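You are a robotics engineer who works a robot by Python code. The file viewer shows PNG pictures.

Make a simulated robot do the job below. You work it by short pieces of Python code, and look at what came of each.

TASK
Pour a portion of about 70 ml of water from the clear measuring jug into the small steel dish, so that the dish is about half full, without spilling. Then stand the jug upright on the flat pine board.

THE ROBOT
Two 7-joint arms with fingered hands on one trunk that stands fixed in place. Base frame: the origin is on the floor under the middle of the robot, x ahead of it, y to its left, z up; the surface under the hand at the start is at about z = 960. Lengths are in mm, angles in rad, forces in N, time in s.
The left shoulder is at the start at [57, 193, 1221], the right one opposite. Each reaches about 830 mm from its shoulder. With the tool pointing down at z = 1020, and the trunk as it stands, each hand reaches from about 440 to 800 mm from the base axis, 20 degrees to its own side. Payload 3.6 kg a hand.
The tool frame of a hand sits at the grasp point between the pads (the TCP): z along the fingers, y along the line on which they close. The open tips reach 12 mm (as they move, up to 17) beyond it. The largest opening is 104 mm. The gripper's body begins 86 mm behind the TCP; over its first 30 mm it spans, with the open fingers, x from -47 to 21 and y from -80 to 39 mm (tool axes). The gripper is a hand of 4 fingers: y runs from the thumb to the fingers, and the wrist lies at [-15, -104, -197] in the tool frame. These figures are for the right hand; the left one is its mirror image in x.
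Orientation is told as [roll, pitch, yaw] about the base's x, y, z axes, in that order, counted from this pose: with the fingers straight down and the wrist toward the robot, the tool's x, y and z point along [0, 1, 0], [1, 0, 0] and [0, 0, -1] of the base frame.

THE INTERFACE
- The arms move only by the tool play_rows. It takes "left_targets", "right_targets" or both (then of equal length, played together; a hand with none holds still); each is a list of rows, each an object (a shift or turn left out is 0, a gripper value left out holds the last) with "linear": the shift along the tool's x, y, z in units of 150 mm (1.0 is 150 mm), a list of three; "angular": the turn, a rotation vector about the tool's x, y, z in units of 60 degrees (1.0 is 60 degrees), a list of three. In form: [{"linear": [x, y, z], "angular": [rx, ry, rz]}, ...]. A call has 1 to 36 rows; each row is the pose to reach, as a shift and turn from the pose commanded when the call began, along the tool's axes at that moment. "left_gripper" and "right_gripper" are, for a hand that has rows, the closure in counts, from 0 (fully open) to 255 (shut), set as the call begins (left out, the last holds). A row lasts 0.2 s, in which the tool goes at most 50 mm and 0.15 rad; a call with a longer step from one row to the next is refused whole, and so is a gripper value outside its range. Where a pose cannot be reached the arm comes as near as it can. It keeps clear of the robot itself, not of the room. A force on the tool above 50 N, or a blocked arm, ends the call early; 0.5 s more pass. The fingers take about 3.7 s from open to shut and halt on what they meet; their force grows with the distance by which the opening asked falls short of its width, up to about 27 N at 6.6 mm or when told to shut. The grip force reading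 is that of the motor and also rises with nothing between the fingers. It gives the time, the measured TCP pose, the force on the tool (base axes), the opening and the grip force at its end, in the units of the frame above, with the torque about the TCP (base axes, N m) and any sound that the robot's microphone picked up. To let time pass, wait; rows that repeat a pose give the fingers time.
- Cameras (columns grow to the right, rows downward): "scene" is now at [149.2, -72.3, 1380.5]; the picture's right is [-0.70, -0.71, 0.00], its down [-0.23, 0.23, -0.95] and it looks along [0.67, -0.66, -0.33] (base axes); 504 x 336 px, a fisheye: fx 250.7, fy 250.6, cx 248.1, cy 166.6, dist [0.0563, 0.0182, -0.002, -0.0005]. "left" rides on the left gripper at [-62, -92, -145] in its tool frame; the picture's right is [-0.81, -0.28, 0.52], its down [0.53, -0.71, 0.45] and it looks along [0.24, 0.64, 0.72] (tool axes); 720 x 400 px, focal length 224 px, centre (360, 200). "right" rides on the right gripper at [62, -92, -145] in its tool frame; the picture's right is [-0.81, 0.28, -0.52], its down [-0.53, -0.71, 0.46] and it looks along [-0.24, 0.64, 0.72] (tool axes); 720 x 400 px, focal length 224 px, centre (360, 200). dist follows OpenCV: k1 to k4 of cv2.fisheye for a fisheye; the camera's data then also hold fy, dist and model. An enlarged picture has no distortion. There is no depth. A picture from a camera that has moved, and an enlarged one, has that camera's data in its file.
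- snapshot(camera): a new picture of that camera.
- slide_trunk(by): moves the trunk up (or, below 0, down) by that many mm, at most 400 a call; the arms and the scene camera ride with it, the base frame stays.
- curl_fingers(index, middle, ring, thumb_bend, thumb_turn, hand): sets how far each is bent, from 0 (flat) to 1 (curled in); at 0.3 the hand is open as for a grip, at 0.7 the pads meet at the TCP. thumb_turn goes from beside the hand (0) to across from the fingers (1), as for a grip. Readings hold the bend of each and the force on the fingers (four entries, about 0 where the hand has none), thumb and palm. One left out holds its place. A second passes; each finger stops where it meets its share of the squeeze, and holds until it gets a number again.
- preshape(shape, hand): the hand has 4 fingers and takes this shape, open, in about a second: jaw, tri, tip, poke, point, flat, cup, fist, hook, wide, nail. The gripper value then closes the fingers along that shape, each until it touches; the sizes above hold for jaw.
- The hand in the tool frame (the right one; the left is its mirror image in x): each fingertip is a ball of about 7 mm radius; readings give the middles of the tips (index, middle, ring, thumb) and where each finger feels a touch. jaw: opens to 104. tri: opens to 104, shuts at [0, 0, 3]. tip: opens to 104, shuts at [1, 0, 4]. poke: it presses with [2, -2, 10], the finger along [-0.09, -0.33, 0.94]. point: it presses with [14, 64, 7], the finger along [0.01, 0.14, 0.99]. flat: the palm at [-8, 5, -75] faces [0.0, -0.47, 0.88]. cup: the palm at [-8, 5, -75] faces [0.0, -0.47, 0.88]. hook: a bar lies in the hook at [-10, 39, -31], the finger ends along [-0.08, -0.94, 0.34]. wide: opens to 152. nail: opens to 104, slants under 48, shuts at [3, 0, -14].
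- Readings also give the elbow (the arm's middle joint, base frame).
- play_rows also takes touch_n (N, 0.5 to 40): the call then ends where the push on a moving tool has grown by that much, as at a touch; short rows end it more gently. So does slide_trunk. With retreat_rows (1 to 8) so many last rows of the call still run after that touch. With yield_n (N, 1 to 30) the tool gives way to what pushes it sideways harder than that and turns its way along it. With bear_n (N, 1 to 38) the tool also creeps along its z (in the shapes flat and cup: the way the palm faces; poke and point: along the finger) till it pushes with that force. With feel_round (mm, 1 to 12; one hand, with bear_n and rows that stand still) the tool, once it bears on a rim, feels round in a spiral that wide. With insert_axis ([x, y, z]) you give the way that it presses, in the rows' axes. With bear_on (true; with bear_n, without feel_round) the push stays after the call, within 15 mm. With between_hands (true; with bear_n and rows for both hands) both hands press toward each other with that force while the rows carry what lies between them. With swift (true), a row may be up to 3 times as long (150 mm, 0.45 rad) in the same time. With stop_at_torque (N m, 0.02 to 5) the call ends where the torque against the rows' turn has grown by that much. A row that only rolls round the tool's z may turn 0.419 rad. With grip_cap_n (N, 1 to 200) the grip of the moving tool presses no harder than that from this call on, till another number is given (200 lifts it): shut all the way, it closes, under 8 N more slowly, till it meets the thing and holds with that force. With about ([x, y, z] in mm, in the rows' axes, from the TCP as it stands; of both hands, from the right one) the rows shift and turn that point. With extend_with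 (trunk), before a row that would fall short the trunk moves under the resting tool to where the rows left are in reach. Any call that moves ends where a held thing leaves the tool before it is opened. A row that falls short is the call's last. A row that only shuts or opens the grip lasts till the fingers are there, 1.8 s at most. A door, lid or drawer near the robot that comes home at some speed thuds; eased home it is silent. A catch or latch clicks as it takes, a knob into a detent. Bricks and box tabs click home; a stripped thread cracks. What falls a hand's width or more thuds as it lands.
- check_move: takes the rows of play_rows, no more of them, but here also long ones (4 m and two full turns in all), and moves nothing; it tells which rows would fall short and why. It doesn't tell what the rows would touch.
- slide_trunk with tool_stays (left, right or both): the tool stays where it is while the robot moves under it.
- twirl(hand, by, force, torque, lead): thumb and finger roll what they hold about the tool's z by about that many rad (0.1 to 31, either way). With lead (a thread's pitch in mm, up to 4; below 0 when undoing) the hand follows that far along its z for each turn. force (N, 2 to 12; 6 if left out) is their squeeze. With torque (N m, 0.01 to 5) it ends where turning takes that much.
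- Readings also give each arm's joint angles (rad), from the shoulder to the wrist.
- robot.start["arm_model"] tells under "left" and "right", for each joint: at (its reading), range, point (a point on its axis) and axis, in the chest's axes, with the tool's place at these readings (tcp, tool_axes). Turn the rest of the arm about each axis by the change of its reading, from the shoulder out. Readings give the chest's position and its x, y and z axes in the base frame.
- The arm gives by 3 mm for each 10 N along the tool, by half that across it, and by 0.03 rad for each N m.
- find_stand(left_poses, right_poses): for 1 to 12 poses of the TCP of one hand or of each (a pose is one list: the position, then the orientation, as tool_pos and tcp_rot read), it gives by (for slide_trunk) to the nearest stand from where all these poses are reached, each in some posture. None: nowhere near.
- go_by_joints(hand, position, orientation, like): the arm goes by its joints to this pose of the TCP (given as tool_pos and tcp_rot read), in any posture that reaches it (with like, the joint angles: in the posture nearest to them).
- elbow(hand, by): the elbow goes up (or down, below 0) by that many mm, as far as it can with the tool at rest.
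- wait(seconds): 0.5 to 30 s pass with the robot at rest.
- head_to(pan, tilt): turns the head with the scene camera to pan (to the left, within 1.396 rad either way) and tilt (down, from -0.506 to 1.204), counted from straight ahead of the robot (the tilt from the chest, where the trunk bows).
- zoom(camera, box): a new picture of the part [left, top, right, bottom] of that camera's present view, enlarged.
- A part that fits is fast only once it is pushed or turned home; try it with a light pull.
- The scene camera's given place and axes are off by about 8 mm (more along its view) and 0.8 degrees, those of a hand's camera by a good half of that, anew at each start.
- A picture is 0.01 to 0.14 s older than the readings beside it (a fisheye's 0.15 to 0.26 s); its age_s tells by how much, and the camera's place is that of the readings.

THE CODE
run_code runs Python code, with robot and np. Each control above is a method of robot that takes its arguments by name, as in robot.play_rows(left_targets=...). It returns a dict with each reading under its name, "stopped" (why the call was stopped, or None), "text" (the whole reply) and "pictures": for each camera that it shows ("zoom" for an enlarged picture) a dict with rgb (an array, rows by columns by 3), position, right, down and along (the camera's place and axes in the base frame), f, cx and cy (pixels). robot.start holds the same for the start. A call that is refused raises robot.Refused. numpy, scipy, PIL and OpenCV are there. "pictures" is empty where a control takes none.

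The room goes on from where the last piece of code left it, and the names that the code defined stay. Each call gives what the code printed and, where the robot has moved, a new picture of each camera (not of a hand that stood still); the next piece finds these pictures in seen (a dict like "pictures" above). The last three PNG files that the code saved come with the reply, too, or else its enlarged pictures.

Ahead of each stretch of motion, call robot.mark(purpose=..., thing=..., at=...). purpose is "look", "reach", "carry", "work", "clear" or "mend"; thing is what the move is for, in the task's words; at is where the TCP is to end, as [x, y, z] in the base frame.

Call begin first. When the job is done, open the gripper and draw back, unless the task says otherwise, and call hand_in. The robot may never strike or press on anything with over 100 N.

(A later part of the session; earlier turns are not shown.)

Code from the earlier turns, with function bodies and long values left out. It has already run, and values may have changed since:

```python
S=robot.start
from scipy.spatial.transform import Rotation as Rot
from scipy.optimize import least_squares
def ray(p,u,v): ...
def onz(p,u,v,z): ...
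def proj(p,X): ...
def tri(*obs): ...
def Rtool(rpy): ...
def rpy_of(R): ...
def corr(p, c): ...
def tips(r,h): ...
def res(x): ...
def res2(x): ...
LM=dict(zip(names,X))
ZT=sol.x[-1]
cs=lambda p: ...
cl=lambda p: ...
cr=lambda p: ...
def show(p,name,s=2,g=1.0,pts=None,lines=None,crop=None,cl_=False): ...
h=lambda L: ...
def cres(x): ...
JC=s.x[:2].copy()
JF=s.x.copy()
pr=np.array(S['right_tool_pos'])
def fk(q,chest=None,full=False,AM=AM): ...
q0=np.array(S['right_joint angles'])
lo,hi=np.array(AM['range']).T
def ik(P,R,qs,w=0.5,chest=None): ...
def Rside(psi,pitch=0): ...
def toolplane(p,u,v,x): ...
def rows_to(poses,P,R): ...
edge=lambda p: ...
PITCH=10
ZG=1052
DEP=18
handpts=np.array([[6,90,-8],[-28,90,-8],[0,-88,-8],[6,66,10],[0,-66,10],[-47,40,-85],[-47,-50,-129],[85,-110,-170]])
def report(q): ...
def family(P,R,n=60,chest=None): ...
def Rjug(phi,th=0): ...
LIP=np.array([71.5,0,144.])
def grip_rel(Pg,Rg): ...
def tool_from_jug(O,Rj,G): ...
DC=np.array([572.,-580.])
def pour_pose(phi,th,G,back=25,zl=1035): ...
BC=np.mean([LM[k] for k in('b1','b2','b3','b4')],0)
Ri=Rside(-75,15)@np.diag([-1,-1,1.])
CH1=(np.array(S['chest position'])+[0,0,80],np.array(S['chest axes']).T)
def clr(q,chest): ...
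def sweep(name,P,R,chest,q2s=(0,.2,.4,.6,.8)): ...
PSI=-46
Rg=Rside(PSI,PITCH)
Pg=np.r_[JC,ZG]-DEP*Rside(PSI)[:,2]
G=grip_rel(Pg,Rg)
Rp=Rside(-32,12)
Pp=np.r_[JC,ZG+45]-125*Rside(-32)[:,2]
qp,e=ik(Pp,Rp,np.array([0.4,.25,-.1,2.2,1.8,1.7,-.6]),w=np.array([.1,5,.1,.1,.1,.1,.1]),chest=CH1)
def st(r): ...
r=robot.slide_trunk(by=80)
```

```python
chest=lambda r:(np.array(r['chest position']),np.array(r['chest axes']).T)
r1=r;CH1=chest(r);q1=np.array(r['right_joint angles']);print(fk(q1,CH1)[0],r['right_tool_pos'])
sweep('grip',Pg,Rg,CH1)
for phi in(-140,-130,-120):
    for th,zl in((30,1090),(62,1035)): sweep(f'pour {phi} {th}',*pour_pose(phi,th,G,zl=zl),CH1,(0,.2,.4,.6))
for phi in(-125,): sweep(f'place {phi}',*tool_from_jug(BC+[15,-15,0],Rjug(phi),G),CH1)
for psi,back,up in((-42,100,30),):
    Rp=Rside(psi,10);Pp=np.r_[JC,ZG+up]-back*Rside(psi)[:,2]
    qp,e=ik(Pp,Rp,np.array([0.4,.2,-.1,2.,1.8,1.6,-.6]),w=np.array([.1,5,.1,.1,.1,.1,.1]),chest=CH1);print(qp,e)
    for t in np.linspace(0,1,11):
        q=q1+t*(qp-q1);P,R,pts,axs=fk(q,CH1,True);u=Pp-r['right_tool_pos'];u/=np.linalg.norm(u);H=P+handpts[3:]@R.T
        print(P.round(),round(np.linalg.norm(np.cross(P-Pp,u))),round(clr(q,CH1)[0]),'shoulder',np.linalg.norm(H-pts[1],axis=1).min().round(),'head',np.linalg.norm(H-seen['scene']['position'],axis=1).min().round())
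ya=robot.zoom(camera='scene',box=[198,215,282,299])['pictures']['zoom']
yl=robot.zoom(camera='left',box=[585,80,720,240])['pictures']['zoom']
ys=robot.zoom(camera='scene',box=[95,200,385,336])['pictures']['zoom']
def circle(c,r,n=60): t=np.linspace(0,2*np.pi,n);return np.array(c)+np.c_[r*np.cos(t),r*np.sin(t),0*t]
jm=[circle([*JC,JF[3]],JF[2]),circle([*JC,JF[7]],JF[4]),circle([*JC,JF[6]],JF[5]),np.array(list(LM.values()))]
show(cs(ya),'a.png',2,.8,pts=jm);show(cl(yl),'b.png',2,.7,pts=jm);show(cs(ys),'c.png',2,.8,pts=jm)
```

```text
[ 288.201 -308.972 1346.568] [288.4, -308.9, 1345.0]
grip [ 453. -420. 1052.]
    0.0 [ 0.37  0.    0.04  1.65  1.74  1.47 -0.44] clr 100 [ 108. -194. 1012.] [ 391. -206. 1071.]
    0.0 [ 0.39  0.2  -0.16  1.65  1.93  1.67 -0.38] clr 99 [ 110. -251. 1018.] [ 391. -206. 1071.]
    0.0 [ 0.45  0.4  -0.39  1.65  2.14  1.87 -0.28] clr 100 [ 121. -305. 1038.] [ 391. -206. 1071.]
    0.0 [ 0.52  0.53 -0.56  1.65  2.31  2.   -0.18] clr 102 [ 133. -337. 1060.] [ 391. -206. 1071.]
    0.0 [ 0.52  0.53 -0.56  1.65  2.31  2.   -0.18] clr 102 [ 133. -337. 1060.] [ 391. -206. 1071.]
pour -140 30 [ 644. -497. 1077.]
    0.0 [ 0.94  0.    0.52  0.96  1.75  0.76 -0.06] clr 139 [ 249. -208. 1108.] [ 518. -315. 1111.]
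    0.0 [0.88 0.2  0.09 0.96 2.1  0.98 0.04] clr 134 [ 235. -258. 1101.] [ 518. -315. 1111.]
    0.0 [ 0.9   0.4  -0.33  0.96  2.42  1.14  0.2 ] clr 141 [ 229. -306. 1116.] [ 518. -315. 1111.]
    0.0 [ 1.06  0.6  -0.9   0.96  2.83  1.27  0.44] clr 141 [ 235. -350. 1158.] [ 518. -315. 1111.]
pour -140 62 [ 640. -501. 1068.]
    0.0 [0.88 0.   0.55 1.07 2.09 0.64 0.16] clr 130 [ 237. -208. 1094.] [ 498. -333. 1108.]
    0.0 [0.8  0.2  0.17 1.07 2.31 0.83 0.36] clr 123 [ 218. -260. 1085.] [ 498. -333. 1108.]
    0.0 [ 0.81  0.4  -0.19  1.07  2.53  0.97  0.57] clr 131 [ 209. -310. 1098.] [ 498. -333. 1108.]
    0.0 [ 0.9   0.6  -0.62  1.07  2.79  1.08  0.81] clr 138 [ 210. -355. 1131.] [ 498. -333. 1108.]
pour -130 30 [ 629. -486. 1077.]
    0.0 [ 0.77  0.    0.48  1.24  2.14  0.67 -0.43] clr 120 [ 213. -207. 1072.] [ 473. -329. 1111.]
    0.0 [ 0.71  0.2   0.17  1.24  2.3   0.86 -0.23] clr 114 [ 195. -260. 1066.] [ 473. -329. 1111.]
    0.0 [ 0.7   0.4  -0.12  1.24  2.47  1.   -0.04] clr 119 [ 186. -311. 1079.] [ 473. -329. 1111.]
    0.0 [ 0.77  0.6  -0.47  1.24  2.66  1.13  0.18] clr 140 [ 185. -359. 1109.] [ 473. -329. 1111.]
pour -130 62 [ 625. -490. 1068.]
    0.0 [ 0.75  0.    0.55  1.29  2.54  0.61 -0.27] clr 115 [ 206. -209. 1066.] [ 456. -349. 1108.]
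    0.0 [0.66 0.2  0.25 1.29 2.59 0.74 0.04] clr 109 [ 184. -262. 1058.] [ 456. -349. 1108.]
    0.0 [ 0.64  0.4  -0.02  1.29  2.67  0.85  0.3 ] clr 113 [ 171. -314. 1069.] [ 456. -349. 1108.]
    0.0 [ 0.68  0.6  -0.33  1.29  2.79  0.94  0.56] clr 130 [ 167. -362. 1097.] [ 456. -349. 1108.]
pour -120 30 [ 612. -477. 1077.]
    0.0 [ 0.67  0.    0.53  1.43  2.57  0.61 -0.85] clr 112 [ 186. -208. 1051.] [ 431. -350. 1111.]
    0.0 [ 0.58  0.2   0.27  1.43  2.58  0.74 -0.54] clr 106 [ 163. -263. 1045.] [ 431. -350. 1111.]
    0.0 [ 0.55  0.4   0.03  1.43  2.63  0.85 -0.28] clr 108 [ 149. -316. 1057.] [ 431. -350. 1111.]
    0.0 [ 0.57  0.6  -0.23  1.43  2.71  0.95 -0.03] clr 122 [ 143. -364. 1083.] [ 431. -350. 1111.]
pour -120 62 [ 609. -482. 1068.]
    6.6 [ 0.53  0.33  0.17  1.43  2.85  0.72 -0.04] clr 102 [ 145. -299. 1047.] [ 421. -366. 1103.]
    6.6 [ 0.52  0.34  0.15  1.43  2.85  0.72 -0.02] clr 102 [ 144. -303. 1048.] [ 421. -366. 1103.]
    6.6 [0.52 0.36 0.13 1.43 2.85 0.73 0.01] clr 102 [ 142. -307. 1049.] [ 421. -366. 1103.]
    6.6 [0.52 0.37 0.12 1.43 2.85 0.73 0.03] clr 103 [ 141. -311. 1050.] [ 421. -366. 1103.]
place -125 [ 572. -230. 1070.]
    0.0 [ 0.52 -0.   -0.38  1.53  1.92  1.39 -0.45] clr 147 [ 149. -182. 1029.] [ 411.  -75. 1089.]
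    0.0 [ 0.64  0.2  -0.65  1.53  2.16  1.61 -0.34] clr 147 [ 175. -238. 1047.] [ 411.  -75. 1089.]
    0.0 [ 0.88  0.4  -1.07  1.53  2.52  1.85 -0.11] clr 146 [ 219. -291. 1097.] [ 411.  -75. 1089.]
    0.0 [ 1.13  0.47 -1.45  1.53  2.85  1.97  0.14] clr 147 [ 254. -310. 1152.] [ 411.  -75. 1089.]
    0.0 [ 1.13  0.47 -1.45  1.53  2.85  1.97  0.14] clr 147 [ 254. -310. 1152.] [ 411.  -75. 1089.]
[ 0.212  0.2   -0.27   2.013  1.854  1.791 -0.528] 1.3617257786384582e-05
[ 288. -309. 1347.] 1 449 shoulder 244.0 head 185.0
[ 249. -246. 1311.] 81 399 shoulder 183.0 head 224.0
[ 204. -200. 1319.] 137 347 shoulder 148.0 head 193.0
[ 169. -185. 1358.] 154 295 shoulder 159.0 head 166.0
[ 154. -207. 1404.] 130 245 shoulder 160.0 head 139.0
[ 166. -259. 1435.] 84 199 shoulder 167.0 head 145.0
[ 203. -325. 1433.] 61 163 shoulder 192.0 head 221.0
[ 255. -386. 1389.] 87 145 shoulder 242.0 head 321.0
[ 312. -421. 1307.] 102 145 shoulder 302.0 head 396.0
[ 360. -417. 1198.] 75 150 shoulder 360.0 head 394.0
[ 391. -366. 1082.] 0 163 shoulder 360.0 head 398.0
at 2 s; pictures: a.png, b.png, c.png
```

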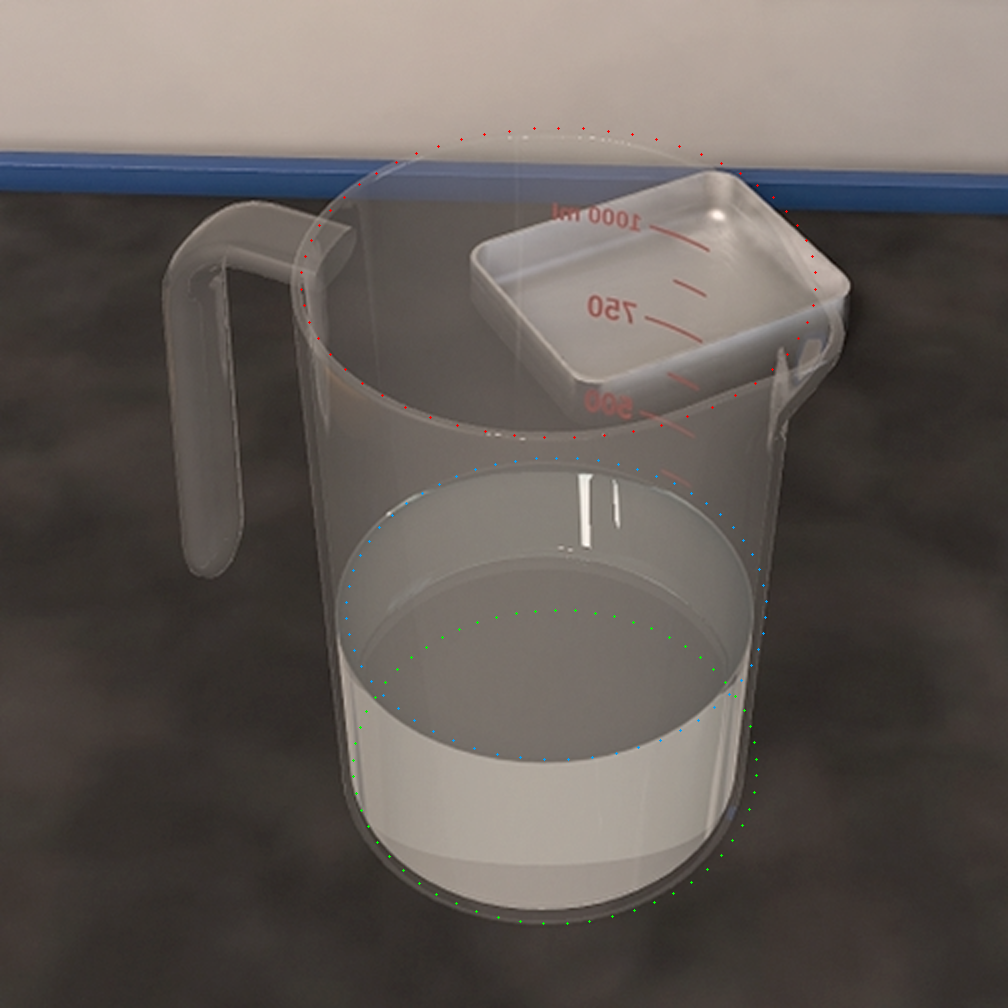

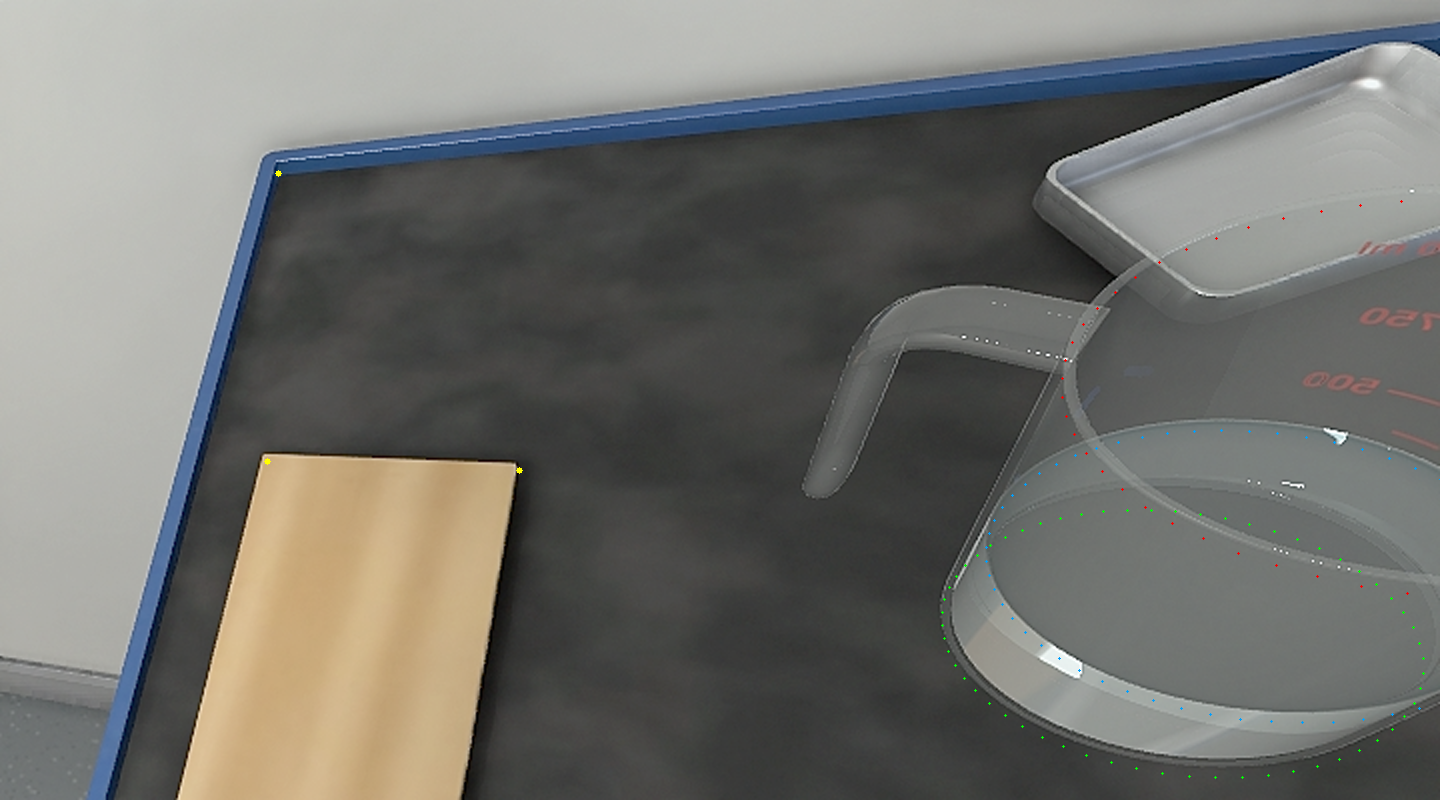

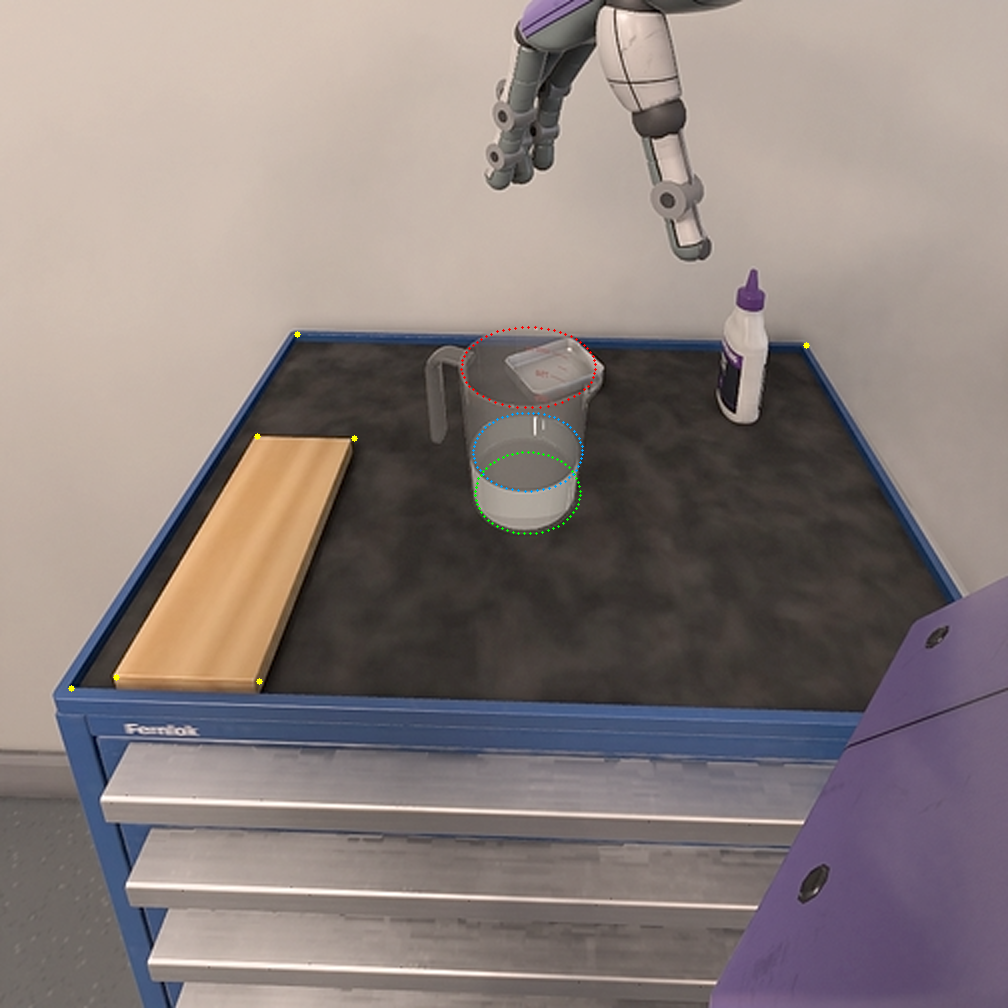

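```python
Rp=Rside(-42,10);Pp=np.r_[JC,ZG+25]-108*Rside(-42)[:,2]
qp,e=ik(Pp,Rp,np.array([0.4,.2,-.1,2.,1.8,1.6,-.6]),w=np.array([.1,5,.1,.1,.1,.1,.1]),chest=CH1)
jawpts=np.array([[6,59,3],[-28,60,0],[0,-60,2],[0,-45,-45],[-35,45,-40],[-45,30,-78],[-45,-20,-90]])
def djug(x):
    d=np.hypot(max(np.linalg.norm(x[:2]-JC)-60,0),max(x[2]-1105,0))
    return min(d,np.linalg.norm(x-[400,-463,1105]),np.linalg.norm(x-[540,-398,min(x[2],1100)])-15)
m=[]
for t in np.linspace(.7,1,31):
    P,R=fk(q1+t*(qp-q1),CH1);m.append(min(djug(x) for x in P+jawpts@R.T))
print(qp,np.round(m))
if min(m)>28:
    robot.mark(purpose='reach',thing='clear measuring jug',at=[float(v) for v in Pp])
    try:
        r=robot.go_by_joints(hand='right',position=[float(v) for v in Pp],orientation=[float(v) for v in rpy_of(Rp)],like=[float(v) for v in qp]);st(r)
    except robot.Refused as e: print('refused',e)
```

```text
[ 0.193  0.2   -0.288  2.02   1.844  1.805 -0.512] [247. 240. 232. 225. 218. 210. 203. 195. 188. 180. 173. 166. 156. 145. 135. 124. 113. 103.  93.  83.  73.  63.  54.  47.  41.  38.  38.  42.  48.  55.  60.]
refused it found no way there; nothing moved
at 2 s; pictures: scene
```

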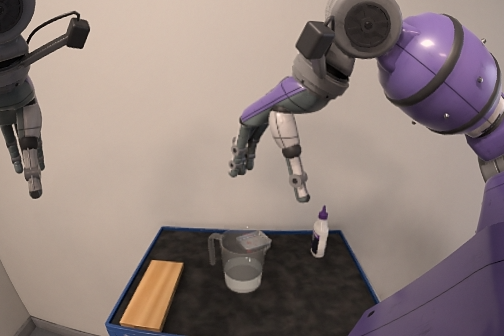

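```python
pr1=np.array(r1['right_tool_pos']);Rr1=Rtool(r1['right_tcp_rot'])
print(robot.check_move(right_targets=rows_to([(Pp,Rp)],pr1,Rr1))['text'])
print(robot.check_move(right_targets=rows_to([(Pg,Rg)],pr1,Rr1))['text'])
print(seen['scene']['position'])
def cand(psi,pit,back,up,q2,az=None):
    Rp=Rside(psi,pit);Pp=np.r_[JC,ZG+up]-back*Rside(psi if az is None else az)[:,2]
    qp,e=ik(Pp,Rp,np.array([0.4,q2,-.1,2.,1.8,1.6,-.6]),w=np.array([.1,5,.1,.1,.1,.1,.1]),chest=CH1)
    u=(Pp-pr1)/np.linalg.norm(Pp-pr1);M=[]
    for t in np.linspace(0,1,61):
        q=q1+t*(qp-q1);P,R,pts,axs=fk(q,CH1,True);H=P+jawpts@R.T
        M.append([-np.linalg.norm(P-pr1-u*np.clip((P-pr1)@u,0,np.linalg.norm(Pp-pr1))),clr(q,CH1)[0],np.linalg.norm(H-pts[1],axis=1).min(),np.linalg.norm(H-seen['scene']['position'],axis=1).min(),min(djug(x) for x in H)])
    print((psi,pit,back,up,q2,az),Pp.round(),round(e,1),qp.round(2),'dev,cart,sh,head,jug',np.min(M,0).round());return Pp,Rp,qp
for a in [(-35,10,135,50,.4),(-30,0,135,80,.4),(-25,-10,130,110,.45),(-20,-10,130,130,.5,-40),(-10,-10,130,130,.5,-46),(-30,-20,110,130,.5,-46)]: cand(*a)
```

```text
right hand would fall short: row 1 (row 1: joint 4 at its end (1 is at the shoulder); short by 241.0 mm and 2.077 rad; another posture of the arm reaches the last pose; with extend_with the robot looks for a place from which the rows are in reach)
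right fingertips at the last pose, as now bent (base frame): [[348.0, -405.0, 1085.0], [346.0, -404.0, 1068.0], [340.0, -400.0, 1052.0], [425.0, -317.0, 1080.0]]
right hand would fall short: row 1 (row 1: joint 4 at its end (1 is at the shoulder); short by 288.0 mm and 2.077 rad; another posture of the arm reaches the last pose; with extend_with the robot looks for a place from which the rows are in reach)
right fingertips at the last pose, as now bent (base frame): [[412.0, -462.0, 1060.0], [410.0, -461.0, 1043.0], [406.0, -456.0, 1027.0], [495.0, -379.0, 1055.0]]
[  83.9  -72.5 1469.7]
(-35, 10, 135, 50, 0.4, None) [ 354. -356. 1102.] 0.0 [ 0.12  0.4  -0.39  2.26  1.96  1.91 -0.55] dev,cart,sh,head,jug [-205.  154.   89.  132.   74.]
(-30, 0, 135, 80, 0.4, None) [ 348. -366. 1132.] 0.0 [-0.01  0.4  -0.3   2.32  1.88  1.69 -0.45] dev,cart,sh,head,jug [-208.  162.  100.  120.   88.]
(-25, -10, 130, 110, 0.45, None) [ 347. -378. 1162.] 0.0 [-0.09  0.45 -0.21  2.35  1.84  1.53 -0.29] dev,cart,sh,head,jug [-208.  170.  113.  113.   84.]
(-20, -10, 130, 130, 0.5, -40) [ 365. -350. 1182.] 0.0 [-0.    0.5  -0.31  2.39  1.89  1.57 -0.35] dev,cart,sh,head,jug [-215.  165.  104.  108.   76.]
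(-10, -10, 130, 130, 0.5, -46) [ 375. -340. 1182.] 0.0 [-0.11  0.5  -0.21  2.44  1.98  1.35 -0.31] dev,cart,sh,head,jug [-218.  173.  122.   97.   65.]
(-30, -20, 110, 130, 0.5, -46) [ 389. -354. 1182.] 0.0 [ 0.21  0.5  -0.44  2.12  1.72  1.73 -0.18] dev,cart,sh,head,jug [-185.  150.  121.  136.   65.]
at 2 s; pictures: scene
```

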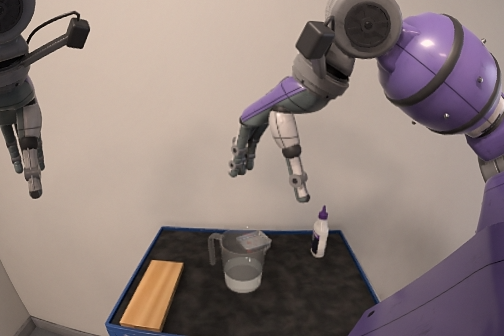

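```python
for a in [(-40,0,60,110,.3),(-40,-15,60,120,.3),(-30,-15,50,120,.3),(-30,-25,40,130,.3),(-20,-20,50,130,.3,-70),(-20,-10,110,110,.3,-90),(-10,-15,130,130,.3,-100),(-25,-30,20,150,.4)]: cand(*a)
# the other wrist branch
Rp=Rside(-38,10);Pp=np.r_[JC,ZG+40]-125*Rside(-38)[:,2]
qb,e=ik(Pp,Rp,np.array([0.2,.3,-.3,2.,-1.3,-1.8,2.6]),w=np.array([.1,5,.1,.1,.1,.1,.1]),chest=CH1);print(qb,e)
for t in np.linspace(0,1,11): print(fk(q1+t*(qb-q1),CH1)[0].round())
```

```text
(-40, 0, 60, 110, 0.3, None) [ 419. -395. 1162.] 0.0 [ 0.33  0.3  -0.24  2.04  1.87  1.72 -0.56] dev,cart,sh,head,jug [-190.  139.  135.  127.   38.]
(-40, -15, 60, 120, 0.3, None) [ 419. -395. 1172.] 0.0 [ 0.29  0.3  -0.24  1.93  1.68  1.61 -0.27] dev,cart,sh,head,jug [-169.  138.  160.  146.   45.]
(-30, -15, 50, 120, 0.3, None) [ 422. -408. 1172.] 0.0 [ 0.17  0.3  -0.11  2.03  1.77  1.36 -0.24] dev,cart,sh,head,jug [-180.  142.  171.  137.   39.]
(-30, -25, 40, 130, 0.3, None) [ 430. -413. 1182.] 0.0 [ 0.21  0.3  -0.1   1.9   1.61  1.32 -0.01] dev,cart,sh,head,jug [-164.  116.  186.  154.   33.]
(-20, -20, 50, 130, 0.3, -70) [ 448. -386. 1182.] 0.0 [ 0.17  0.3  -0.11  2.01  1.75  1.19 -0.12] dev,cart,sh,head,jug [-177.  137.  180.  139.   30.]
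(-20, -10, 110, 110, 0.3, -90) [ 465. -323. 1162.] 0.0 [ 0.27  0.3  -0.34  2.02  1.84  1.43 -0.32] dev,cart,sh,head,jug [-179.  142.  165.  136.   29.]
(-10, -15, 130, 130, 0.3, -100) [ 488. -305. 1182.] 0.0 [ 0.27  0.3  -0.3   2.03  1.86  1.22 -0.25] dev,cart,sh,head,jug [-180.  143.  175.  135.   44.]
(-25, -30, 20, 150, 0.4, None) [ 447. -425. 1202.] 0.0 [ 0.24  0.4  -0.11  1.87  1.66  1.27  0.11] dev,cart,sh,head,jug [-164.  113.  190.  156.   22.]
[ 0.142  0.3   -0.347  2.163 -1.243 -1.858  2.594] 1.1209296363864187e-05
[ 288. -309. 1347.]
[ 345. -239. 1353.]
[ 388. -198. 1390.]
[ 421. -199. 1431.]
[ 449. -237. 1449.]
[ 470. -289. 1431.]
[ 483. -335. 1380.]
[ 481. -363. 1311.]
[ 464. -375. 1237.]
[ 427. -374. 1162.]
[ 367. -356. 1092.]
at 2 s; pictures: none, as the robot has not moved
```

```python
def sweepb(name,P,R,chest,q2s=(0,.2,.4,.6)):
    print(name,P.round())
    for q2 in q2s:
        q,e=ik(P,R,np.array([0.5,q2,-q2*.3,1.6,-.6,-1.2,2.5]),w=np.array([.05,5,.05,.05,.05,.05,.05]),chest=chest)
        c,el,wr=clr(q,chest);print('   ',round(e,1),q.round(2),'clr',round(c),el.round(),wr.round())
sweepb('grip',Pg,Rg,CH1)
for phi in(-110,-104):
    for th,zl in((30,1090),(65,1035)): sweepb(f'pour {phi} {th}',*pour_pose(phi,th,G,zl=zl),CH1)
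sweepb('place',*tool_from_jug(BC+[15,-15,0],Rjug(-108),G),CH1)
Ll=np.array(r1['left_tool_pos'])+np.array([[0,-60,0],[-6,60,0],[-10,-40,-90],[-62,-92,-145],[-80,-105,-170],[-25,-104,-197],[-25,-70,-150]])@Rtool(r1['left_tcp_rot']).T
def candb(psi,pit,back,up,q2):
    Rp=Rside(psi,pit);Pp=np.r_[JC,ZG+up]-back*Rside(psi)[:,2]
    qp,e=ik(Pp,Rp,np.array([0.2,q2,-.3,2.,-1.3,-1.8,2.6]),w=np.array([.1,5,.1,.1,.1,.1,.1]),chest=CH1)
    u=(Pp-pr1)/np.linalg.norm(Pp-pr1);M=[]
    for t in np.linspace(0,1,61):
        q=q1+t*(qp-q1);P,R,pts,axs=fk(q,CH1,True);H=P+np.r_[jawpts,[[80,-105,-160]]]@R.T
        M.append([-np.linalg.norm(P-pr1-u*np.clip((P-pr1)@u,0,np.linalg.norm(Pp-pr1))),clr(q,CH1)[0],np.linalg.norm(H[:,None]-Ll,axis=2).min(),np.linalg.norm(H-seen['scene']['position'],axis=1).min(),min(djug(x) for x in H)])
    print((psi,pit,back,up,q2),Pp.round(),round(e,1),qp.round(2),'dev,cart,left,head,jug',np.min(M,0).round());return Pp,Rp,qp
for a in [(-38,10,125,40,.3),(-35,10,130,30,.3),(-35,12,130,30,.35),(-40,12,120,25,.3),(-32,12,140,30,.35)]: candb(*a)
```

```text
grip [ 453. -420. 1052.]
    0.0 [ 0.37  0.    0.04  1.65 -1.4  -1.47  2.71] clr 100 [ 108. -194. 1012.] [ 391. -206. 1072.]
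    0.0 [ 0.39  0.2  -0.16  1.65 -1.22 -1.67  2.76] clr 99 [ 110. -251. 1018.] [ 391. -206. 1072.]
    0.0 [ 0.45  0.4  -0.39  1.65 -1.   -1.87  2.86] clr 100 [ 121. -305. 1038.] [ 391. -206. 1072.]
    0.0 [ 0.52  0.53 -0.56  1.65 -0.84 -2.    2.96] clr 102 [ 133. -337. 1060.] [ 391. -206. 1071.]
pour -110 30 [ 593. -472. 1077.]
    0.0 [ 0.6   0.    0.62  1.55 -0.1  -0.64  1.81] clr 108 [ 168. -210. 1040.] [ 393. -378. 1111.]
    0.0 [ 0.49  0.2   0.38  1.55 -0.19 -0.67  2.21] clr 102 [ 138. -266. 1033.] [ 393. -378. 1111.]
    0.0 [ 0.43  0.4   0.17  1.55 -0.24 -0.72  2.55] clr 104 [ 118. -319. 1044.] [ 393. -378. 1111.]
    0.0 [ 0.42  0.6  -0.04  1.55 -0.26 -0.77  2.86] clr 115 [ 107. -368. 1068.] [ 393. -378. 1111.]
pour -110 65 [ 591. -479. 1072.]
    0.0 [ 0.65  0.    0.74  1.53  0.24 -0.8   2.03] clr 109 [ 178. -213. 1046.] [ 383. -407. 1112.]
    0.0 [ 0.51  0.2   0.48  1.53  0.23 -0.74  2.4 ] clr 101 [ 140. -268. 1035.] [ 383. -407. 1112.]
    0.0 [ 0.43  0.4   0.27  1.53  0.19 -0.69  2.74] clr 103 [ 114. -322. 1043.] [ 383. -407. 1112.]
    0.0 [ 0.39  0.54  0.12  1.53  0.15 -0.66  2.99] clr 110 [ 102. -358. 1059.] [ 383. -407. 1112.]
pour -104 30 [ 582. -471. 1077.]
    0.0 [ 0.59  0.    0.7   1.59  0.16 -0.7   1.54] clr 107 [ 163. -212. 1037.] [ 373. -398. 1111.]
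    0.0 [ 0.46  0.2   0.46  1.59  0.08 -0.67  1.94] clr 101 [ 127. -268. 1029.] [ 373. -398. 1111.]
    0.0 [ 0.38  0.4   0.26  1.59 -0.01 -0.66  2.31] clr 103 [ 103. -322. 1039.] [ 373. -398. 1111.]
    0.0 [ 0.35  0.6   0.06  1.59 -0.09 -0.67  2.67] clr 114 [  89. -371. 1064.] [ 373. -398. 1111.]
pour -104 65 [ 580. -478. 1072.]
    0.0 [ 0.66  0.    0.83  1.55  0.39 -0.92  1.82] clr 109 [ 180. -215. 1047.] [ 366. -427. 1112.]
    0.0 [ 0.49  0.2   0.56  1.55  0.44 -0.8   2.16] clr 101 [ 135. -270. 1033.] [ 366. -427. 1112.]
    0.0 [ 0.39  0.4   0.35  1.55  0.44 -0.7   2.48] clr 102 [ 105. -324. 1041.] [ 366. -427. 1112.]
    0.0 [ 0.33  0.6   0.15  1.55  0.38 -0.61  2.82] clr 113 [  85. -373. 1064.] [ 366. -427. 1112.]
place [ 571. -235. 1070.]
    0.0 [ 0.35  0.   -0.19  1.76 -1.06 -0.97  2.45] clr 139 [  99. -188. 1009.] [ 372. -134. 1089.]
    0.0 [ 0.41  0.2  -0.38  1.76 -0.95 -1.16  2.59] clr 139 [ 114. -245. 1018.] [ 372. -134. 1089.]
    0.0 [ 0.52  0.4  -0.63  1.76 -0.82 -1.35  2.75] clr 137 [ 139. -299. 1044.] [ 372. -134. 1089.]
    0.0 [ 0.76  0.6  -1.01  1.76 -0.61 -1.55  2.99] clr 139 [ 178. -349. 1096.] [ 372. -134. 1089.]
(-38, 10, 125, 40, 0.3) [ 367. -356. 1092.] 0.0 [ 0.14  0.3  -0.35  2.16 -1.24 -1.86  2.59] dev,cart,left,head,jug [-205.  150.   99.  189.   44.]
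(-35, 10, 130, 30, 0.3) [ 359. -359. 1082.] 0.0 [ 0.06  0.3  -0.31  2.2  -1.23 -1.78  2.63] dev,cart,left,head,jug [-200.  155.  101.  189.   40.]
(-35, 12, 130, 30, 0.35) [ 359. -359. 1082.] 0.0 [ 0.08  0.35 -0.35  2.21 -1.18 -1.85  2.61] dev,cart,left,head,jug [-201.  154.   97.  189.   41.]
(-40, 12, 120, 25, 0.3) [ 373. -356. 1077.] 0.0 [ 0.18  0.3  -0.37  2.1  -1.21 -1.91  2.62] dev,cart,left,head,jug [-210.  147.  100.  189.   30.]
(-32, 12, 140, 30, 0.35) [ 346. -359. 1082.] 0.0 [-0.    0.35 -0.31  2.28 -1.17 -1.78  2.6 ] dev,cart,left,head,jug [-196.  160.   98.  189.   48.]
at 2 s; pictures: none, as the robot has not moved
```

```python
fl=lambda a:[float(v) for v in a]
for a in [(-32,12,140,30,.33),(-28,12,155,35,.38)]:
    Pp,Rp,qp=candb(*a)
    robot.mark(purpose='reach',thing='clear measuring jug',at=fl(Pp))
    try:
        r=robot.go_by_joints(hand='right',position=fl(Pp),orientation=fl(rpy_of(Rp)),like=fl(qp));st(r);break
    except robot.Refused as e: print('refused',e)
```

```text
(-32, 12, 140, 30, 0.33) [ 346. -359. 1082.] 0.0 [-0.01  0.33 -0.3   2.28 -1.18 -1.76  2.59] dev,cart,left,head,jug [-196.  160.   99.  189.   48.]
refused it found no way there; nothing moved
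(-28, 12, 155, 35, 0.38) [ 328. -360. 1087.] 0.0 [-0.11  0.38 -0.28  2.39 -1.15 -1.71  2.6 ] dev,cart,left,head,jug [-192.  169.  100.  189.   61.]
refused it found no way there; nothing moved
at 2 s; pictures: scene
```

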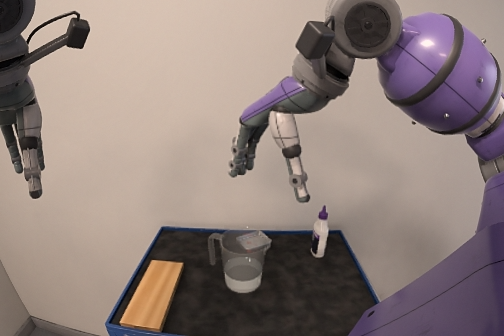

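```python
def cand_q(qp):
    Pp,Rp=fk(qp,CH1);u=(Pp-pr1)/np.linalg.norm(Pp-pr1);M=[]
    for t in np.linspace(0,1,61):
        q=q1+t*(qp-q1);P,R,pts,axs=fk(q,CH1,True);H=P+np.r_[jawpts,[[80,-105,-160]]]@R.T
        M.append([-np.linalg.norm(P-pr1-u*np.clip((P-pr1)@u,0,np.linalg.norm(Pp-pr1))),-np.linalg.norm(P-pr1-t*(Pp-pr1)),clr(q,CH1)[0],np.linalg.norm(H[:,None]-Ll,axis=2).min(),np.linalg.norm(H-seen['scene']['position'],axis=1).min(),min(djug(x) for x in H)])
    return Pp,Rp,np.min(M,0).round()
done=False
for a in [(-28,12,135,90,.45),(-25,10,125,130,.5),(-20,10,115,160,.55)]:
    Pp,Rp,qp=candb(*a);print(cand_q(qp)[2])
    robot.mark(purpose='reach',thing='clear measuring jug',at=fl(Pp))
    try:
        r=robot.go_by_joints(hand='right',position=fl(Pp),orientation=fl(rpy_of(Rp)),like=fl(qp));st(r);done=True;break
    except robot.Refused as e: print('refused',e)
```

```text
(-28, 12, 135, 90, 0.45) [ 346. -370. 1142.] 0.0 [ 0.06  0.45 -0.26  2.47 -1.05 -1.84  2.42] dev,cart,left,head,jug [-201.  159.   80.  189.   84.]
[-201. -259.  159.   80.  189.   84.]
refused it found no way there; nothing moved
(-25, 10, 125, 130, 0.5) [ 352. -380. 1182.] 7.7 [ 0.12  0.5  -0.21  2.5  -0.98 -1.82  2.36] dev,cart,left,head,jug [-207.  155.   71.  189.   92.]
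[-207. -260.  155.   71.  189.   92.]
refused it found no way there; nothing moved
(-20, 10, 115, 160, 0.55) [ 357. -394. 1212.] 23.0 [ 0.17  0.54 -0.12  2.5  -0.86 -1.78  2.31] dev,cart,left,head,jug [-213.  153.   65.  189.   93.]
[-213. -265.  153.   65.  189.   93.]
refused it found no way there; nothing moved
at 2 s; pictures: scene
```

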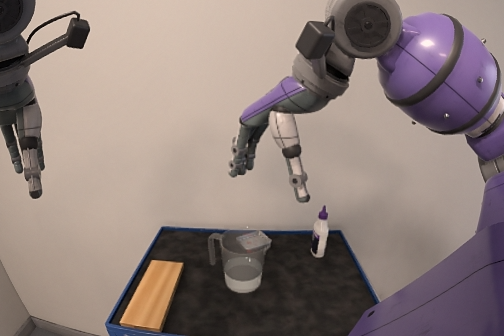

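```python
from scipy.optimize import minimize
Ppre,Rpre,qpre=candb(-40,10,115,25,.25)
def metr(qp,n=13):
    Pp,Rp=fk(qp,CH1);M=[];L=0;last=pr1
    for t in np.linspace(0,1,n):
        q=q1+t*(qp-q1);P,R=fk(q,CH1);H=P+np.r_[jawpts,[[80,-105,-160]]]@R.T;L+=np.linalg.norm(P-last);last=P
        M.append([-np.linalg.norm(P-pr1-t*(Pp-pr1)),np.linalg.norm(H[:,None]-Ll,axis=2).min(),min(djug(x) for x in H)])
    return np.min(M,0),L,Pp,Rp
def cost(q,dev,left):
    m,L,Pp,Rp=metr(q)
    return np.r_[max(-m[0]-dev,0),max(left-m[1],0),max(100-m[2],0),0.01*(L+np.linalg.norm(Pp-Ppre)),0.03*(Pp-Ppre),8*(q-qpre)]
QM=[]
for dev,left in((185,135),(150,160)):
    s=least_squares(cost,q1+.75*(qpre-q1),bounds=(lo+.1,hi-.1),args=(dev,left),max_nfev=40)
    m,L,Pp,Rp=metr(s.x,41);QM.append(s.x)
    print(s.x.round(2),m.round(),round(L),Pp.round(),'rot left',Rot.from_matrix(Rp.T@Rpre).magnitude(),'z',Rp[:,2])
```

```text
(-40, 10, 115, 25, 0.25) [ 377. -359. 1077.] 0.0 [ 0.16  0.25 -0.32  2.07 -1.26 -1.82  2.64] dev,cart,left,head,jug [-210.  148.  104.  189.   26.]
[ 0.24  0.86 -0.33  2.16 -1.52 -0.77  1.69] [-131.  129.   96.] 374 [ 486. -270. 1265.] rot left 1.91461496066872 z [ 0.965 -0.243  0.102]
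[ 0.09  1.18 -0.23  2.14 -1.54 -0.46  1.28] [-116.  154.   70.] 358 [ 492. -287. 1221.] rot left 2.724822672440376 z [ 0.958 -0.25   0.138]
at 2 s; pictures: none, as the robot has not moved
```

```python
cands=[np.array([0.17,0.62,-0.25,2.12,-1.42,-1.1,2.1]),QM[0],QM[1]]
for qm in cands:
    m,L,Pm,Rm=metr(qm,41);print(qm,m.round(),Pm.round())
    if m[2]<65: continue
    robot.mark(purpose='reach',thing='clear measuring jug',at=fl(Pg))
    try:
        r=robot.go_by_joints(hand='right',position=fl(Pm),orientation=fl(rpy_of(Rm)),like=fl(qm));st(r);break
    except robot.Refused as e: print('refused',e)
```

```text
[ 0.17  0.62 -0.25  2.12 -1.42 -1.1   2.1 ] [-179.  116.   90.] [ 467. -342. 1225.]
refused it found no way there; nothing moved
[ 0.241  0.862 -0.334  2.158 -1.517 -0.773  1.685] [-131.  129.   96.] [ 486. -270. 1265.]
refused it found no way there; nothing moved
[ 0.094  1.176 -0.234  2.137 -1.535 -0.456  1.284] [-116.  154.   70.] [ 492. -287. 1221.]
refused it found no way there; nothing moved
at 2 s; pictures: scene
```

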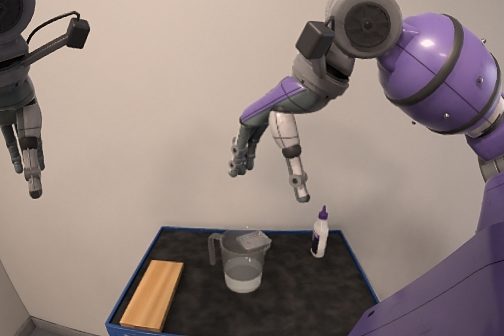

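```python
from scipy.interpolate import CubicSpline, PchipInterpolator
def chk(poses,P,R):
    return robot.check_move(right_targets=rows_to(poses,P,R))['text'].split('\n')[0]
def jpath(qs,ts,n): 
    f=CubicSpline(ts,np.array(qs),bc_type='natural');return [fk(f(t),CH1) for t in np.linspace(0,1,n+1)[1:]]
print('b',chk(jpath([q1,qpre],[0,1],34)+[(Pg,Rg)],pr1,Rr1))
print('b2',chk(jpath([q1,QM[0],qpre],[0,.72,1],34)+[(Pg,Rg)],pr1,Rr1))
qa=qpre+[0,0,0,0,np.pi,-2*qpre[5],-np.pi]
print('a',chk(jpath([q1,qa],[0,1],34)+[(Pg,Rg)],pr1,Rr1))
```

```text
b right hand would fall short: row 15, 16, 17, 18, 19, 20, 21, 22, 23, 24, 25, 26, 27, 28, 29, 30, 31, 32, 33, 34, 35 (row 15: joint 1, 5 at its end (1 is at the shoulder); short by 4.0 mm and 1.222 rad; another posture of the arm reaches the last pose; with extend_with the robot looks for a place from which the rows are in reach)
b2 right hand would fall short: row 15, 16, 17, 18, 19, 20, 21, 22, 23, 24, 25, 26, 27, 28, 29, 30, 31, 32, 33, 34, 35 (row 15: joint 5, 7 at its end (1 is at the shoulder); short by 2.0 mm and 1.326 rad; another posture of the arm reaches the last pose; with extend_with the robot looks for a place from which the rows are in reach)
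a right hand would fall short: row 22 (row 22: joint 6 at its end (1 is at the shoulder); short by 22.0 mm and 5.376 rad; another posture of the arm reaches the last pose; with extend_with the robot looks for a place from which the rows are in reach)
at 2 s; pictures: scene
```

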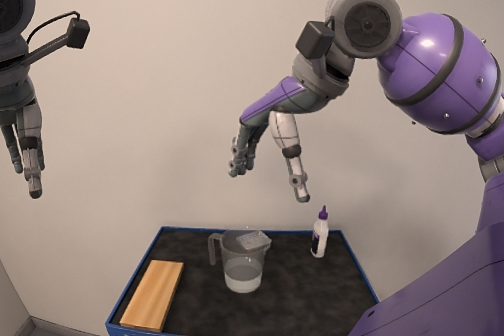

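```python
def rows_to(poses,P,R):
    out=[];last=np.zeros(3)
    for p,r in poses:
        v=Rot.from_matrix(R.T@r).as_rotvec();n=np.linalg.norm(v)
        if n>1:
            v2=v*(n-2*np.pi)/n
            if np.linalg.norm(v2-last)<np.linalg.norm(v-last): v=v2
        last=v;out.append({'linear':fl(R.T@(np.array(p)-P)/150),'angular':fl(v/(np.pi/3))})
    return out
Rpre=Rside(-40,10);Ppre=np.r_[JC,ZG+20]-118*Rside(-40)[:,2]
qa,e=ik(Ppre,Rpre,np.array([0.2,.25,-.3,2.,1.9,1.8,-.5]),w=np.array([.1,5,.1,.1,.1,.1,.1]),chest=CH1)
HEAD=np.array([20,-15,1490.]);SH=fk(q1,CH1,True)[2][1];HP=np.r_[jawpts,[[80,-105,-160]]]
def pathm(x,n=18):
    f=CubicSpline([0,.25,.5,.75,1],np.r_[[q1],x.reshape(3,7),[qa]]);Q=f(np.linspace(0,1,n+1));F=[fk(q,CH1) for q in Q]
    dp=np.diff([p for p,_ in F],axis=0);dr=np.array([Rot.from_matrix(F[i+1][1]@F[i][1].T).as_rotvec() for i in range(n)])
    C=[]
    for P,R in F:
        H=P+HP@R.T;C.append([np.linalg.norm(H-SH,axis=1).min(),np.linalg.norm(H-seen['scene']['position'],axis=1).min(),np.linalg.norm(H[:,None]-Ll,axis=2).min(),min(djug(x) for x in H)])
    return Q,F,dp,dr,np.array(C)
def cost(x):
    Q,F,dp,dr,C=pathm(x)
    return np.r_[dp.ravel()/60,dr.ravel()/.15,np.diff(Q,axis=0).ravel()/.35,np.maximum([210,180,150,65]-C,0).ravel()/10,np.maximum(0.85-Q[:,5],0)*20,np.maximum(Q-hi+.18,0).ravel()*30,np.maximum(lo+.2-Q,0).ravel()*30]
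x0=np.array([q1+t*(qa-q1)-[0,0,0,0,0,.6*np.sin(np.pi*t),0] for t in(.25,.5,.75)]).ravel()
s=least_squares(cost,x0,max_nfev=15);XS=s.x
Q,F,dp,dr,C=pathm(XS)
for q,(p,R),c in zip(Q,F,C): print(q.round(2),p.round(),c.round())
print(np.linalg.norm(dp,axis=1).sum(),np.linalg.norm(dr,axis=1).sum())
print(chk(F[1:]+[(Pg,Rg)],pr1,Rr1))
```

```text
[ 0.62  1.86  0.32  2.22 -1.26  1.51 -2.44] [ 288. -309. 1347.] [250. 189. 203. 258.]
[ 0.71  1.73  0.21  2.13 -1.12  1.61 -2.47] [ 271. -306. 1329.] [234. 225. 217. 236.]
[ 0.79  1.6   0.11  2.05 -0.99  1.69 -2.46] [ 257. -291. 1322.] [221. 260. 229. 233.]
[ 0.86  1.47  0.02  1.98 -0.85  1.75 -2.42] [ 247. -271. 1325.] [212. 275. 232. 249.]
[ 0.91  1.33 -0.05  1.91 -0.71  1.79 -2.36] [ 239. -253. 1338.] [208. 260. 213. 266.]
[ 0.95  1.2  -0.11  1.85 -0.57  1.81 -2.28] [ 233. -238. 1356.] [212. 249. 201. 273.]
[ 0.97  1.06 -0.15  1.8  -0.43  1.82 -2.17] [ 228. -228. 1376.] [223. 227. 197. 288.]
[ 0.98  0.93 -0.18  1.77 -0.28  1.83 -2.06] [ 225. -226. 1397.] [231. 202. 191. 296.]
[ 0.96  0.79 -0.19  1.75 -0.14  1.83 -1.94] [ 225. -230. 1413.] [220. 185. 188. 301.]
[ 0.93  0.64 -0.2   1.74  0.01  1.83 -1.82] [ 229. -242. 1422.] [212. 180. 189. 303.]
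[ 0.88  0.5  -0.19  1.76  0.16  1.83 -1.71] [ 237. -259. 1420.] [208. 189. 198. 299.]
[ 0.81  0.36 -0.18  1.79  0.31  1.83 -1.59] [ 248. -280. 1406.] [210. 213. 203. 288.]
[ 0.73  0.23 -0.16  1.83  0.47  1.83 -1.47] [ 263. -304. 1379.] [220. 250. 175. 269.]
[ 0.64  0.13 -0.15  1.88  0.65  1.83 -1.34] [ 281. -326. 1341.] [241. 297. 156. 237.]
[ 0.54  0.05 -0.15  1.93  0.84  1.83 -1.2 ] [ 298. -345. 1294.] [263. 345. 150. 185.]
[ 0.44  0.02 -0.16  1.97  1.06  1.83 -1.05] [ 317. -358. 1242.] [289. 386. 157. 135.]
[ 0.34  0.04 -0.19  2.02  1.3   1.83 -0.89] [ 337. -364. 1188.] [324. 382. 175.  91.]
[ 0.24  0.11 -0.24  2.05  1.57  1.83 -0.7 ] [ 357. -364. 1133.] [358. 385. 203.  64.]
[ 0.15  0.25 -0.33  2.06  1.87  1.83 -0.49] [ 375. -357. 1072.] [348. 399. 243.  68.]
615.8917070986486 4.84236905639511
right hand would fall short: row 10, 11, 12, 13, 14, 15, 16, 17, 18, 19 (row 10: joint 1, 6 at its end (1 is at the shoulder); short by 19.0 mm and 0.279 rad; another posture of the arm reaches the last pose; with extend_with the robot looks for a place from which the rows are in reach)
at 2 s; pictures: scene
```

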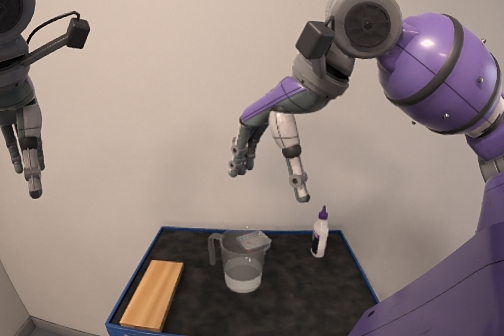

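```python
def sim(poses,q,chest,sub=2):
    q=q.copy();out=[]
    for P,R in poses:
        for it in range(12):
            p,r_,pts,axs=fk(q,chest,True)
            e=np.r_[(P-p)/1000,Rot.from_matrix(R@r_.T).as_rotvec()*.3]
            J=np.r_[np.cross(axs,(p-pts)/1000).T,axs.T*.3]
            dq=J.T@np.linalg.solve(J@J.T+1e-5*np.eye(6),e);q=np.clip(q+dq*min(1,.06/max(np.abs(dq).max(),1e-9)),lo,hi)
        out.append(q.copy())
    return np.array(out)
print('lin',chk(jpath([q1,qa],[0,1],34)+[(Pg,Rg)],pr1,Rr1))
print(sim(jpath([q1,qa],[0,1],36),q1,CH1)[2::3].round(2))
VAR={}
for name,b in dict(A=[0,0,0,-.3,0,0,0],B=[0,0,0,-.2,0,-.3,0],C=[0,0,.1,-.3,0,-.15,0],D=[.15,0,.1,-.3,0,0,0],E=[0,0,0,-.15,0,-.15,0]).items():
    x=np.array([q1+t*(qa-q1)+np.array(b)*np.sin(np.pi*t) for t in(.25,.5,.75)]).ravel();VAR[name]=x
    Q,F,dp,dr,C=pathm(x,34);Qs=sim(F[1:],q1,CH1)
    print(name,C.min(0).round(),np.linalg.norm(dp,axis=1).sum().round(),np.linalg.norm(dr,axis=1).sum().round(2),Qs[-1].round(2),Qs[:,5].max().round(2),chk(F[1:]+[(Pg,Rg)],pr1,Rr1))
```

```text
lin every row is in reach
[[ 0.59  1.73  0.25  2.2  -0.99  1.53 -2.28]
 [ 0.57  1.6   0.19  2.19 -0.73  1.56 -2.12]
 [ 0.5   1.46  0.16  2.18 -0.47  1.59 -1.95]
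 [ 0.43  1.39  0.1   2.16 -0.19  1.6  -1.85]
 [ 0.42  1.32 -0.03  2.15  0.1   1.65 -1.76]
 [ 0.42  1.23 -0.14  2.14  0.37  1.73 -1.64]
 [ 0.41  1.13 -0.25  2.13  0.64  1.83 -1.49]
 [ 0.4   1.03 -0.34  2.11  0.92  1.92 -1.31]
 [ 0.37  0.91 -0.42  2.1   1.2   2.01 -1.1 ]
 [ 0.31  0.73 -0.42  2.09  1.46  2.01 -0.85]
 [ 0.26  0.56 -0.43  2.08  1.72  2.   -0.63]
 [ 0.21  0.38 -0.44  2.06  1.97  1.97 -0.43]]
A [204. 189. 195.  33.] 690.0 5.51 [ 0.17  0.31 -0.37  2.06  1.91  1.89 -0.46] 1.91 every row is in reach
B [210. 189. 151.  38.] 736.0 5.82 [ 0.13  0.19 -0.28  2.06  1.83  1.76 -0.51] 1.76 every row is in reach
C [214. 189. 169.  29.] 737.0 5.66 [ 0.13  0.17 -0.27  2.06  1.82  1.75 -0.51] 1.75 every row is in reach
D [204. 189. 191.  31.] 788.0 5.38 [ 0.17  0.31 -0.38  2.06  1.92  1.89 -0.46] 1.92 every row is in reach
E [192. 179. 185.  39.] 764.0 5.57 [ 0.17  0.29 -0.36  2.06  1.9   1.87 -0.47] 1.87 every row is in reach
at 2 s; pictures: scene
```

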